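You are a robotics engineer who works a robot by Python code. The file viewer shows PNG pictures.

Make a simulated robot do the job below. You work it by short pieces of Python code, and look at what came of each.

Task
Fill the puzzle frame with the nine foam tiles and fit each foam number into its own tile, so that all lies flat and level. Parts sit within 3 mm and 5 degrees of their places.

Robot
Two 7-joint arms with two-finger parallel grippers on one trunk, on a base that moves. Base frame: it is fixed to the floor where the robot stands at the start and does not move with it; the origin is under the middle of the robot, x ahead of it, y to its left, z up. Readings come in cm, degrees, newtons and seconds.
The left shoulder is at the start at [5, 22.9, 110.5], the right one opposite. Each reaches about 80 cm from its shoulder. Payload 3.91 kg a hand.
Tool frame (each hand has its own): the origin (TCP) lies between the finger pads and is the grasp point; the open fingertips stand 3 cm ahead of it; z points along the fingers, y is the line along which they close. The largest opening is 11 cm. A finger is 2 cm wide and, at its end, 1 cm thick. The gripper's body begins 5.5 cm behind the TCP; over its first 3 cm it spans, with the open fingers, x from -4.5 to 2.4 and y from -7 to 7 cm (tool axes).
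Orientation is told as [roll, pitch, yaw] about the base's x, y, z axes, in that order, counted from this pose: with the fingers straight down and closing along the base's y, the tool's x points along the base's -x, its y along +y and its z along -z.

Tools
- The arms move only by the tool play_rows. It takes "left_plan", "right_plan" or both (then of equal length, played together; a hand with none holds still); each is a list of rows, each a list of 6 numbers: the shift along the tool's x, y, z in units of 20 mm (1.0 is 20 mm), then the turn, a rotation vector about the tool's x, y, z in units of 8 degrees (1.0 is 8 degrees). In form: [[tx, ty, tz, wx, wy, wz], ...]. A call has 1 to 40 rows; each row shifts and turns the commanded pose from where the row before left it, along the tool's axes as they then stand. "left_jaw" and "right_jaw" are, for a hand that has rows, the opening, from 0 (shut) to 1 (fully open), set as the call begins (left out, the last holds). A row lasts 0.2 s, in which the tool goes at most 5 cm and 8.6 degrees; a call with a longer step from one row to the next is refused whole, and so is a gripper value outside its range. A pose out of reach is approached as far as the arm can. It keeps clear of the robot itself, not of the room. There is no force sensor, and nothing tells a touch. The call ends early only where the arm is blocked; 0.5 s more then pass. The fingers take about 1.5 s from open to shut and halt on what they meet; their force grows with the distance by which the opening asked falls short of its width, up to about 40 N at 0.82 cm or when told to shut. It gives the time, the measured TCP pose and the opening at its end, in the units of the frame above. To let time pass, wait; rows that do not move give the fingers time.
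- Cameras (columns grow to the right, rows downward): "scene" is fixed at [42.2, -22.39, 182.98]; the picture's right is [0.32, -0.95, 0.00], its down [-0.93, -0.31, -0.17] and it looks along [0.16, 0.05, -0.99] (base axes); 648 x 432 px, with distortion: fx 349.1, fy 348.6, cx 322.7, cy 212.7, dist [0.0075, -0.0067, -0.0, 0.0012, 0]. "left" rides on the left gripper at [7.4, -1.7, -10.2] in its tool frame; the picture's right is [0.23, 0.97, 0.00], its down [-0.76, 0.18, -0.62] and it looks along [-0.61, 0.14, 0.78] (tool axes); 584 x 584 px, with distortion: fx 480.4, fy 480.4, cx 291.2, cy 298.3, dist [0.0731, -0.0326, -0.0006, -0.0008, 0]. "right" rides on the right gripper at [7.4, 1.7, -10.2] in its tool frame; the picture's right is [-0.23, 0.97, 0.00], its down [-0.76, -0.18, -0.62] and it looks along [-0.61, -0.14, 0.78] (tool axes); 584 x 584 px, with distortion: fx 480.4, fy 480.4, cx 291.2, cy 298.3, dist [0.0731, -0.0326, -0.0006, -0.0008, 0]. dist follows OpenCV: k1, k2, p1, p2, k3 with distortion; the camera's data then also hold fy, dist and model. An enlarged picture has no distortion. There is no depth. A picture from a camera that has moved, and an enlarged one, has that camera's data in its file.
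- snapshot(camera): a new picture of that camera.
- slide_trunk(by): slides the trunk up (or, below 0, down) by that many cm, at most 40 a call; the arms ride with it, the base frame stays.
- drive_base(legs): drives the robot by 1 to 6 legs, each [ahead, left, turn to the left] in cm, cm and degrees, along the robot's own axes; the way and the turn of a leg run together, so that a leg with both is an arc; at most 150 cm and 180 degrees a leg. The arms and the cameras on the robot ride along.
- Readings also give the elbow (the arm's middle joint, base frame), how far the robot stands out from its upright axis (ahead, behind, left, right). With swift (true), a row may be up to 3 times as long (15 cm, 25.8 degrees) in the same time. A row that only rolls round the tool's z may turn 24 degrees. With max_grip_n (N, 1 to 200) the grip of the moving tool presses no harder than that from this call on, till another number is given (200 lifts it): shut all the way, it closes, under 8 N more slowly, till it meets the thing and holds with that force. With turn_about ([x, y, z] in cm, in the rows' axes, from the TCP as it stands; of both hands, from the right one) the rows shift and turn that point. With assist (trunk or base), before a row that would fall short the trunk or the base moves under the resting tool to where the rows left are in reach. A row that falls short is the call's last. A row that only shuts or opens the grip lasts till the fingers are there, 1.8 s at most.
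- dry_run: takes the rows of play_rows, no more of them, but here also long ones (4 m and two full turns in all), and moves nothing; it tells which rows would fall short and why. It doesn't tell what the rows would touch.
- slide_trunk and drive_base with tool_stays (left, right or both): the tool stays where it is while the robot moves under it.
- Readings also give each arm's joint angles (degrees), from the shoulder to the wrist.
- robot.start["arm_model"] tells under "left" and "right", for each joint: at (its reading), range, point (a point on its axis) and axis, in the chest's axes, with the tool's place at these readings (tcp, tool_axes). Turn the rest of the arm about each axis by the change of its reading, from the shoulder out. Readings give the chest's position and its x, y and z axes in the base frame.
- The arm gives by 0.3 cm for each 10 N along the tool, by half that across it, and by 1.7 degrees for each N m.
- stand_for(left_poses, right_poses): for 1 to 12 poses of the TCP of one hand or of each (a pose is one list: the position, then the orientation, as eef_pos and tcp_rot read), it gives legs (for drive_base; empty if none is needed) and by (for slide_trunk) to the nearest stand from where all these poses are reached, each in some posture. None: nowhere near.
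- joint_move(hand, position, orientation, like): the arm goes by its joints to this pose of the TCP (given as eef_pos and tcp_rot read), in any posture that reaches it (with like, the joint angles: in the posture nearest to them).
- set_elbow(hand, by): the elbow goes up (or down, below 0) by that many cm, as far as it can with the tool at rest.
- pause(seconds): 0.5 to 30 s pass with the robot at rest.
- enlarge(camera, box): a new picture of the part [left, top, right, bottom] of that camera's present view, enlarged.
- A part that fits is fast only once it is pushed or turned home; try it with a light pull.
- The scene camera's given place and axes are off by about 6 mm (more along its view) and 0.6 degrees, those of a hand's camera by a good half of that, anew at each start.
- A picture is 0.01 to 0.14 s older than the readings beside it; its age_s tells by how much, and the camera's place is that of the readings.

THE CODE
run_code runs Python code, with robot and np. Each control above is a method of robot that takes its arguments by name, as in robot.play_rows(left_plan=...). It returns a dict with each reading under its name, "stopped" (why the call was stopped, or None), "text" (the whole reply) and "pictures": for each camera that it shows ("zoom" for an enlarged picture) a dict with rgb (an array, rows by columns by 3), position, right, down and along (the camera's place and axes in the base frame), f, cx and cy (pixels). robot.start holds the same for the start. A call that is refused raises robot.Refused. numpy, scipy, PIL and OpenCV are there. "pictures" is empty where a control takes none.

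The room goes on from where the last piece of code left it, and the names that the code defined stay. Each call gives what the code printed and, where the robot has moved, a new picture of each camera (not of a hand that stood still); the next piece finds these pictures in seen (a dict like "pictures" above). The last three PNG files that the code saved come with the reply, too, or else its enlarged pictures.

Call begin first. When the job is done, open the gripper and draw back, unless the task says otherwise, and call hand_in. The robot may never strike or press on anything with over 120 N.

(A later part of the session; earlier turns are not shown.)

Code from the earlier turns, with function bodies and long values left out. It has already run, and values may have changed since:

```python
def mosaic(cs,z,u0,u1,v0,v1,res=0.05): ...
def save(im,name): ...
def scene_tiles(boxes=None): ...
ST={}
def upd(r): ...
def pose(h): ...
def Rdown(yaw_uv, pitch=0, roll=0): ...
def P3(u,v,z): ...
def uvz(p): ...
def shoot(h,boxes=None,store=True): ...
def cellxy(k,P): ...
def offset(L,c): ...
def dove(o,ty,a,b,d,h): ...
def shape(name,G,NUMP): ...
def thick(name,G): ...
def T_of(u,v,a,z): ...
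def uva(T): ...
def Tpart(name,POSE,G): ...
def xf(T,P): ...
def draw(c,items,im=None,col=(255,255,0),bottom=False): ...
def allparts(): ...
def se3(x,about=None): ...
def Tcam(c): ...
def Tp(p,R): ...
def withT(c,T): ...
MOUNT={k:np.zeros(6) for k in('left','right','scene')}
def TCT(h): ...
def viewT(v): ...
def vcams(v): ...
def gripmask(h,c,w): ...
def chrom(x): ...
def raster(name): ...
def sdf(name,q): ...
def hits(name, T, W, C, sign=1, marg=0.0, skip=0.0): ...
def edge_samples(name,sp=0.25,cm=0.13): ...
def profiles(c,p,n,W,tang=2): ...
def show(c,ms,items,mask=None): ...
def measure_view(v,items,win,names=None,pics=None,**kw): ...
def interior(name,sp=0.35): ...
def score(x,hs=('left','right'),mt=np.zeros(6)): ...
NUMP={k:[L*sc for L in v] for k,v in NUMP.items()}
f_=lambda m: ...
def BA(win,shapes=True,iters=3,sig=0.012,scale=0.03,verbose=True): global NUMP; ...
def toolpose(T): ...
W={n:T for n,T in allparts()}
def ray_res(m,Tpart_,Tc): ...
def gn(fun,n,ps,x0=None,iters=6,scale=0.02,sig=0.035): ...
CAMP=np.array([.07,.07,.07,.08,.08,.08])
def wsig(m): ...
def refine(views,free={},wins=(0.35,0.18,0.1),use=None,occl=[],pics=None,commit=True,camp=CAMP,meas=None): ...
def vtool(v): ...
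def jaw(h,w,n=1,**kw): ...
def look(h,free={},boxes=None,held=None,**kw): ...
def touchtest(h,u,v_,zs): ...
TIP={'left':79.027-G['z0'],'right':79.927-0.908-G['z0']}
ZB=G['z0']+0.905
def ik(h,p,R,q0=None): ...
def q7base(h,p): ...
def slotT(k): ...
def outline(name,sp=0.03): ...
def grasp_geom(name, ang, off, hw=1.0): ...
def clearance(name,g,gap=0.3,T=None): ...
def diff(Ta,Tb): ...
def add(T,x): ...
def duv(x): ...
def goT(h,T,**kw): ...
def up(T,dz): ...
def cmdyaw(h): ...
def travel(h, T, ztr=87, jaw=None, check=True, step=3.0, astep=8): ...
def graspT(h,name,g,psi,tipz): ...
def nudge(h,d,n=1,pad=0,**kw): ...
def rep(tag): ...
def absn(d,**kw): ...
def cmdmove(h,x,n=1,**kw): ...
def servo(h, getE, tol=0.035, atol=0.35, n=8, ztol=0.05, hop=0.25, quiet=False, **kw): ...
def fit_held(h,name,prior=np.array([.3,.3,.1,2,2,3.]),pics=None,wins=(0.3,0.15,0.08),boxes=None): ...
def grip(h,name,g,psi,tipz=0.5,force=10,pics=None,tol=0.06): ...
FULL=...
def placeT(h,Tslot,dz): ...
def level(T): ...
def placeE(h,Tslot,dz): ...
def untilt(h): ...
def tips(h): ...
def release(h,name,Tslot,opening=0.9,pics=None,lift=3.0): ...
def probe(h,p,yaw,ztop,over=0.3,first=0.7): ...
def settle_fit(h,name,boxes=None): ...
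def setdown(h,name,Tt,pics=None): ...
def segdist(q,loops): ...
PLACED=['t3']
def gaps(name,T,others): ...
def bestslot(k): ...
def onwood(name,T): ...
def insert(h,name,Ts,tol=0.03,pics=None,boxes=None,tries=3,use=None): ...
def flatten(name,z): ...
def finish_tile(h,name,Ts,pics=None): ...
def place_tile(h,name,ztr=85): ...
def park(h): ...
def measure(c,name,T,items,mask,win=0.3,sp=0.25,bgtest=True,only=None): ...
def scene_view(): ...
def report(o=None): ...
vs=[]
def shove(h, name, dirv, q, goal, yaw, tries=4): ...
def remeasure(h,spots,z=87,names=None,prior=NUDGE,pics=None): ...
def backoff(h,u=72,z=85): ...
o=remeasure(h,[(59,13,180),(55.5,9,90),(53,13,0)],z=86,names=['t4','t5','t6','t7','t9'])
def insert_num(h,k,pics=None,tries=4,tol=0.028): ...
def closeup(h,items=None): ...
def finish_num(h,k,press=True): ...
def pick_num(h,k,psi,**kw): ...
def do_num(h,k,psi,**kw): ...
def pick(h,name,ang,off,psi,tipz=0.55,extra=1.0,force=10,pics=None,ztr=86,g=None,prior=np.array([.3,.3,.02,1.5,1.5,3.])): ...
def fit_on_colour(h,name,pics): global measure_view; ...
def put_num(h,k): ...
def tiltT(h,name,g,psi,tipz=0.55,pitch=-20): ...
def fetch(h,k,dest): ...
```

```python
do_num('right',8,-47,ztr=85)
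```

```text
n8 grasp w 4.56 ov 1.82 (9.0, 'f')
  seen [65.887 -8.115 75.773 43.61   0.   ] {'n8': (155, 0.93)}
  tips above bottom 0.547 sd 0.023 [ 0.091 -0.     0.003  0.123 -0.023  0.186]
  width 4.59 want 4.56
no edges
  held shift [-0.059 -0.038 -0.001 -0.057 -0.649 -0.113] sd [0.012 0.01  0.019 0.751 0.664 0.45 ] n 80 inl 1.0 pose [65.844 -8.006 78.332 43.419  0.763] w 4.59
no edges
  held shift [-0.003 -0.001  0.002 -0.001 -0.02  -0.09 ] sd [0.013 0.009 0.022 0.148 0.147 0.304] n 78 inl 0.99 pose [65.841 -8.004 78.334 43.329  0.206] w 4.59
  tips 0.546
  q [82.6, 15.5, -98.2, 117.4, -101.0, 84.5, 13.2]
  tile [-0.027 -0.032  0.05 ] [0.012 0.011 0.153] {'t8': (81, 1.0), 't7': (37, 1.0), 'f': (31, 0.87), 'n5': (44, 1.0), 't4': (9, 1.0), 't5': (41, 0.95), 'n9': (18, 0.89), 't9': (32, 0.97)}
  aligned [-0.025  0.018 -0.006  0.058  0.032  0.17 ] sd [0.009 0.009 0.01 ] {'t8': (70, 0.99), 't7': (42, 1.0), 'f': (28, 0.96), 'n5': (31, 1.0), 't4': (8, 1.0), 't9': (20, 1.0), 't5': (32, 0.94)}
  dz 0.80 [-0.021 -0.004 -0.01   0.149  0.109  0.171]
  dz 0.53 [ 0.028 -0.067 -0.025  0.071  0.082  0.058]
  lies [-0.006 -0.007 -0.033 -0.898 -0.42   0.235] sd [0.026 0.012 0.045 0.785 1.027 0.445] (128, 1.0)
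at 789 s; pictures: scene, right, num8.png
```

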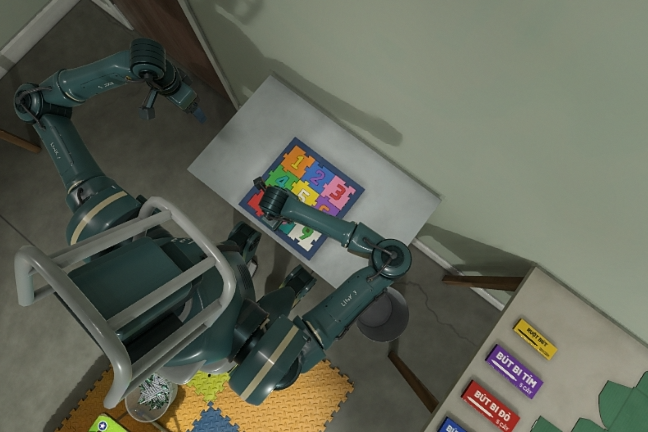

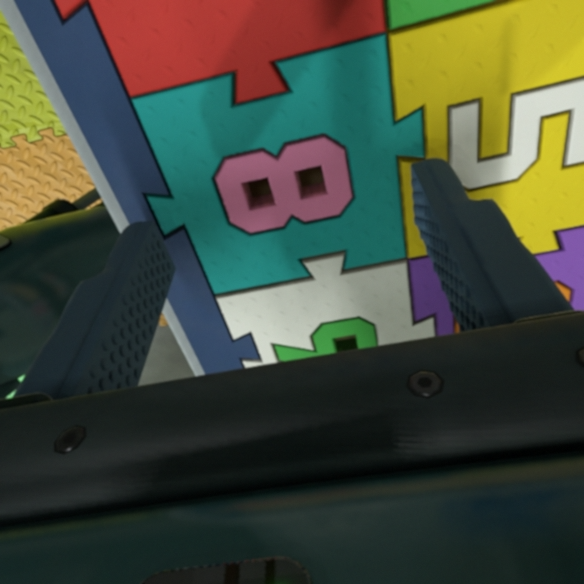

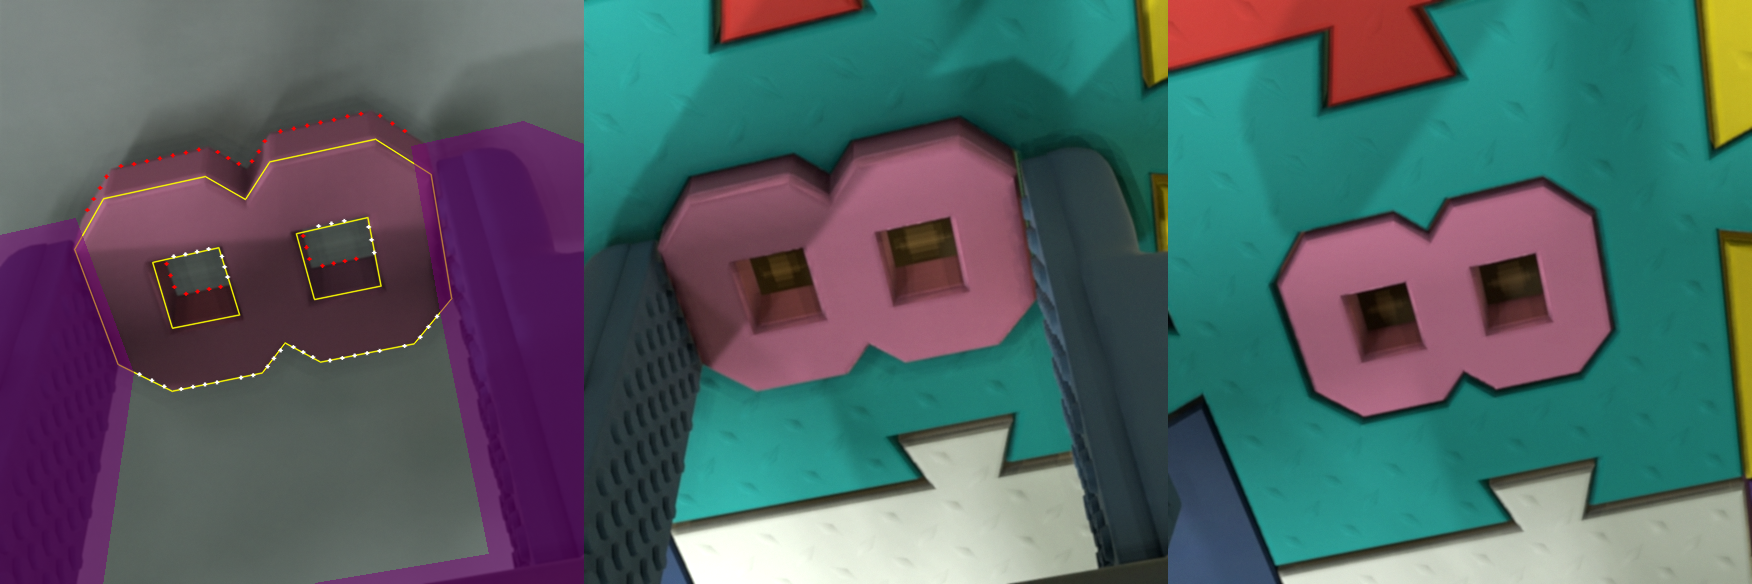

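```python
h='right'; jaw(h,0,1,max_grip_n=20)
for k in(8,7,4,1,2,5,9,6,3):
    z,v=probe(h,W['t%d'%k][:3,3],-90,ZB+1.0,over=0.25); print('number',k,'top %.3f'%(z-ZB),v['sd'][2].round(3))
for q in[(4,4),(-4,4),(-4,-4),(4,-4)]:
    z,v=probe(h,xf(W['f'],np.array([[*q,0]]))[0],-90,ZB+1.0,over=0.25); print('corner',q,'top %.3f'%(z-ZB),v['sd'][2].round(3))
vs=[]
for u,v_,yw in[(62,19,-90),(60,10,-90),(53,13,0),(62,8,0),(62,18,0),(66,13,-180)]:
    travel(h,Tp(P3(u,v_,91),Rdown(yw)),ztr=88,jaw=1); vs.append(shoot(h,FULL[h],False))
park('right')
sv=scene_view()
o=refine(vs,{n:np.array([.1,.1,.2,1.5,1.5,1.5]) for n in PLACED},wins=(0.19,0.12,0.1),commit=False)
for n in sorted(PLACED): print(n,duv(diff(o['P'][n],slotT(int(n[1])))).round(2),o['st'].get(n))
save(mosaic(scene_tiles(),ZB+0.87,46,90,-23,49,0.05) if False else mosaic([withT(c,Tcam(c)@se3(MOUNT['scene'])) for c in scene_tiles()],ZB+0.87,45,90,-23,49,0.05),'final.png')
```

```text
number 8 top 0.993 0.011
number 7 top 0.989 0.014
number 4 top 0.972 0.015
number 1 top 1.033 0.015
number 2 top 1.004 0.011
number 5 top 1.029 0.014
number 9 top 0.991 0.011
number 6 top 1.007 0.012
number 3 top 1.003 0.011
no edges
Traceback (most recent call last):
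  File "code73", line 6, in <module>
    z,v=probe(h,xf(W['f'],np.array([[*q,0]]))[0],-90,ZB+1.0,over=0.25); print('corner',q,'top %.3f'%(z-ZB),v['sd'][2].round(3))
                                                                                                           ~^^^^^^
KeyError: 'sd'
at 828 s; pictures: scene, right, 2412_zoom.png, 2413_zoom.png, 2414_zoom.png
```

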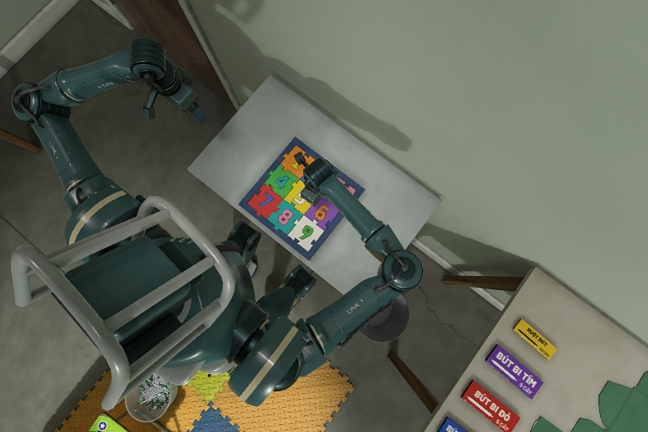

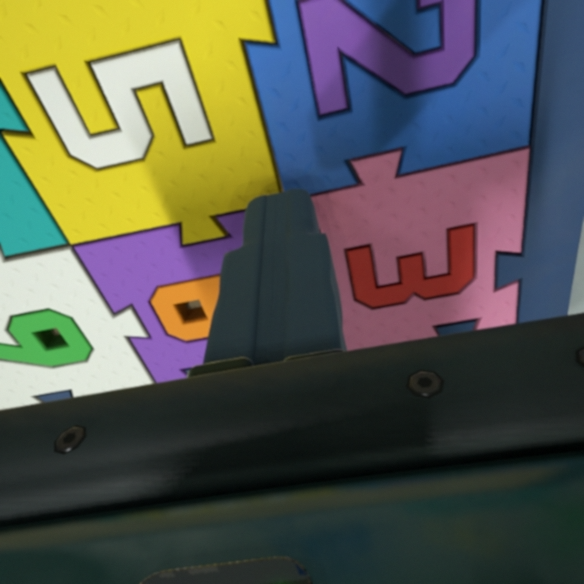

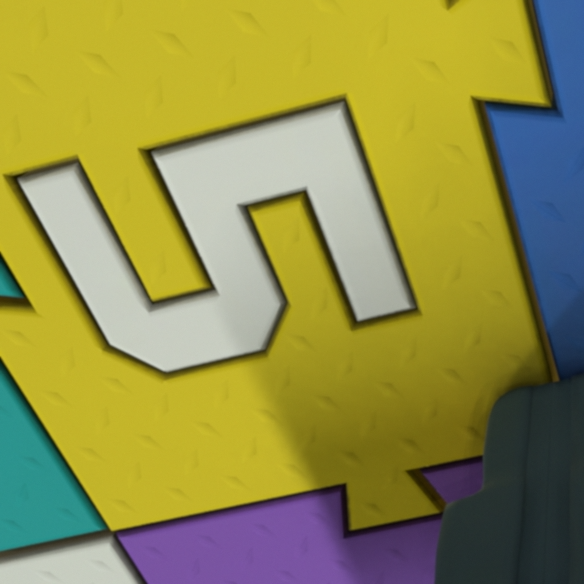

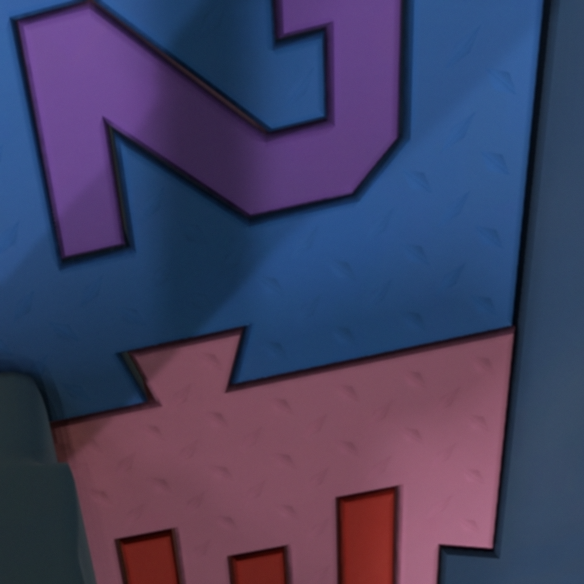

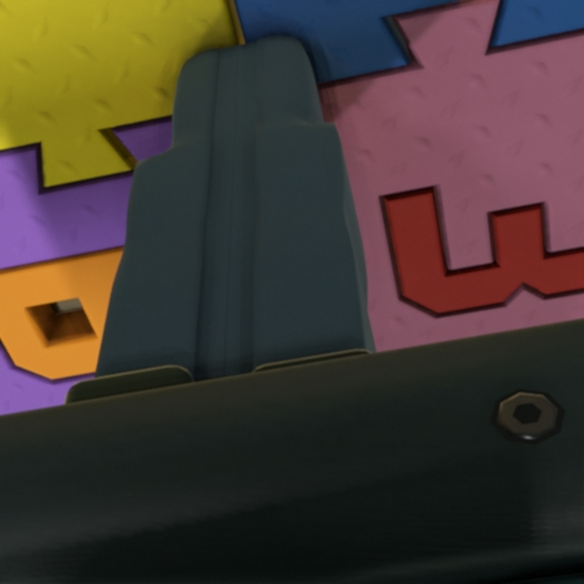

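```python
def probe(h,p,yaw,ztop,over=0.25):
    T=Tp(np.r_[p[:2],ztop+TIP[h]],Rdown(yaw))
    goT(h,up(T,1.5)); goT(h,up(T,0.1),step=0.7); goT(h,up(T,-over),step=0.25)
    v=look(h,boxes=FULL[h],wins=(0.19,0.15,0.1)); z=v['T'][2,3]-TIP[h]; goT(h,up(T,1.5),step=1.0); return z,v
for q in[(4,4),(-4,4),(-4,-4),(4,-4)]:
    z,v=probe(h,xf(W['f'],np.array([[*q,0]]))[0],-90,ZB+1.0); print('corner',q,'top %.3f'%(z-ZB),v.get('sd',CAMP)[2].round(3))
vs=[]
for u,v_,yw in[(62,19,-90),(60,10,-90),(53,13,0),(62,8,0),(62,18,0),(68,13,-180)]:
    travel(h,Tp(P3(u,v_,91),Rdown(yw)),ztr=88,jaw=1); vs.append(shoot(h,FULL[h],False))
park('right')
o=refine(vs,{n:np.array([.1,.1,.2,1.5,1.5,1.5]) for n in PLACED},wins=(0.19,0.12,0.1),commit=False)
for n in sorted(PLACED): print(n,duv(diff(o['P'][n],slotT(int(n[1])))).round(2),o['st'].get(n))
save(mosaic([withT(c,Tcam(c)@se3(MOUNT['scene'])) for c in scene_tiles()],ZB+0.87,45,90,-23,49,0.05),'final.png')
```

```text
corner (4, 4) top 1.009 0.01
corner (-4, 4) top 1.011 0.013
corner (-4, -4) top 0.968 0.012
corner (4, -4) top 0.968 0.01
n1 [ 0.03 -0.   -0.03  0.28 -0.21 -0.42] (140, 0.98)
n2 [-0.04 -0.01 -0.03  0.28 -0.16 -0.04] (289, 0.97)
n3 [ 0.01  0.03 -0.02 -0.21 -0.03  0.22] (127, 0.99)
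n4 [-0.03  0.01 -0.03  0.19  0.03  0.06] (240, 0.97)
n5 [-0.05 -0.04 -0.04 -0.24  0.04 -0.35] (511, 0.99)
n6 [-0.03  0.02 -0.01  0.08  0.17  0.18] (416, 0.98)
n7 [-0.04 -0.02 -0.04  0.36 -0.    0.34] (100, 1.0)
n8 [-0.04  0.03 -0.02 -0.78 -0.03  0.17] (264, 0.97)
n9 [ 0.03 -0.01  0.05  0.62 -0.45  0.51] (187, 0.9)
t1 [ 0.01 -0.02 -0.02  0.06 -0.3  -0.08] (305, 0.99)
t2 [-0.04 -0.01 -0.02 -0.09 -0.23  0.09] (477, 0.94)
t3 [ 0.01  0.01 -0.   -0.01 -0.22  0.05] (270, 0.99)
t4 [-0.01  0.   -0.03  0.14 -0.23  0.11] (348, 0.97)
t5 [-0.05 -0.03 -0.02 -0.19 -0.16 -0.13] (908, 0.99)
t6 [-0.02 -0.   -0.01 -0.3   0.08  0.01] (544, 0.98)
t7 [-0.05 -0.02 -0.02 -0.12  0.14  0.03] (237, 0.99)
t8 [-0.04  0.03 -0.03 -0.1   0.08  0.05] (304, 0.96)
t9 [-0.04 -0.06 -0.   -0.21  0.06 -0.01] (352, 0.98)
at 865 s; pictures: scene, right, final.png
```

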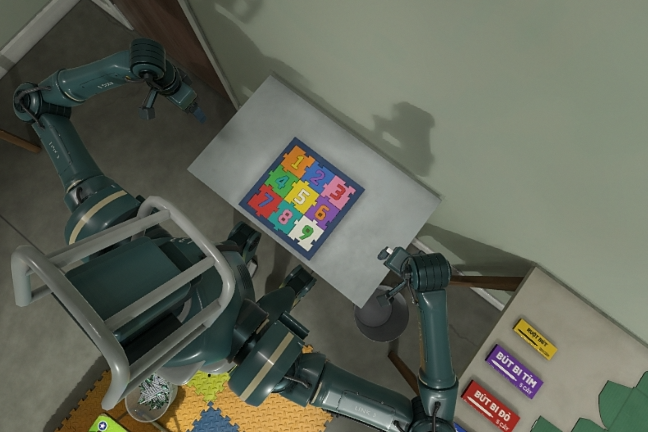

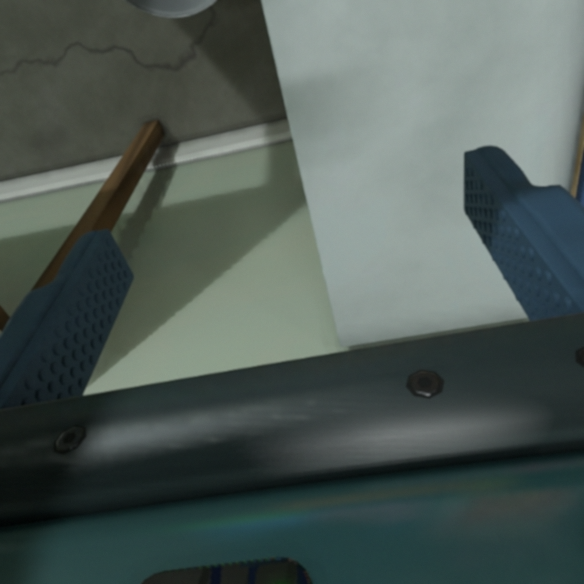

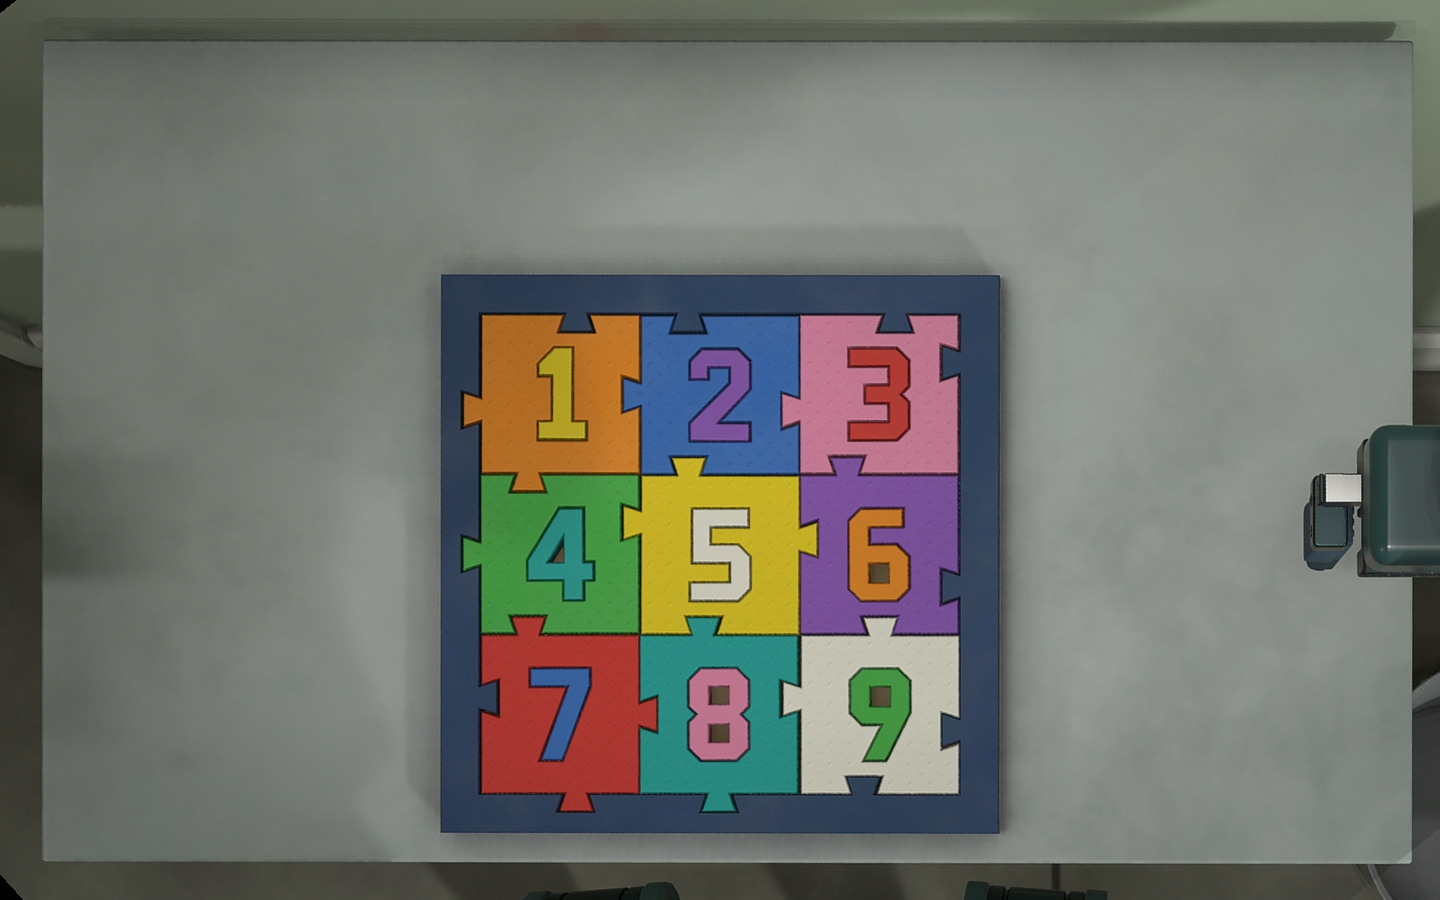

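```python
r=jaw('left',11,1); upd(robot.pause(seconds=2)); print(ST['left_width'],ST['right_width'],uvz(pose('left')[0]),uvz(pose('right')[0]))
z=robot.enlarge(camera='scene',box=[225,125,380,270])
```

```text
10.96 11.0 [ 59.41   46.153 102.07 ] [ 59.774 -20.868 101.92 ]
at 867 s; pictures: scene, left, 2507_zoom.png
```

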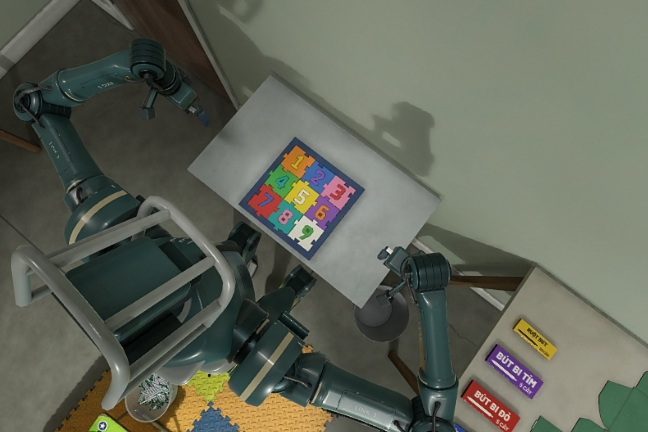

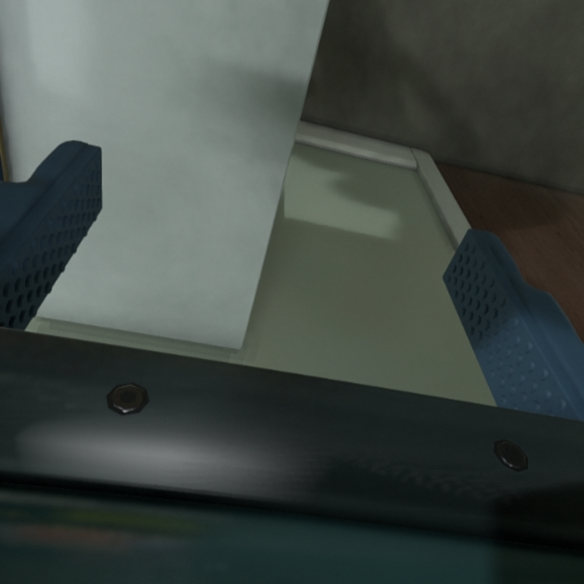

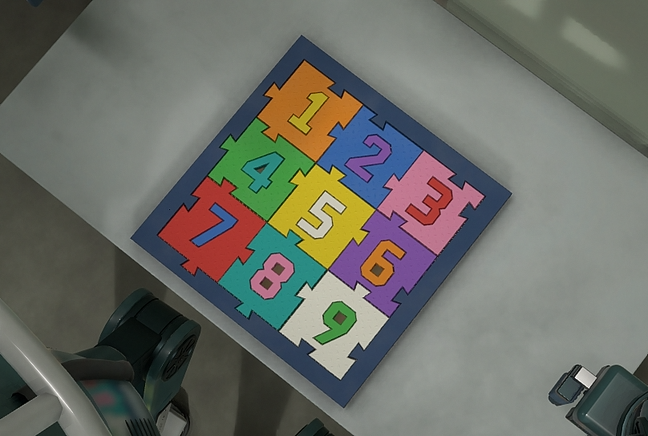

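Request:
hand_in()

```text
Handed in.
```

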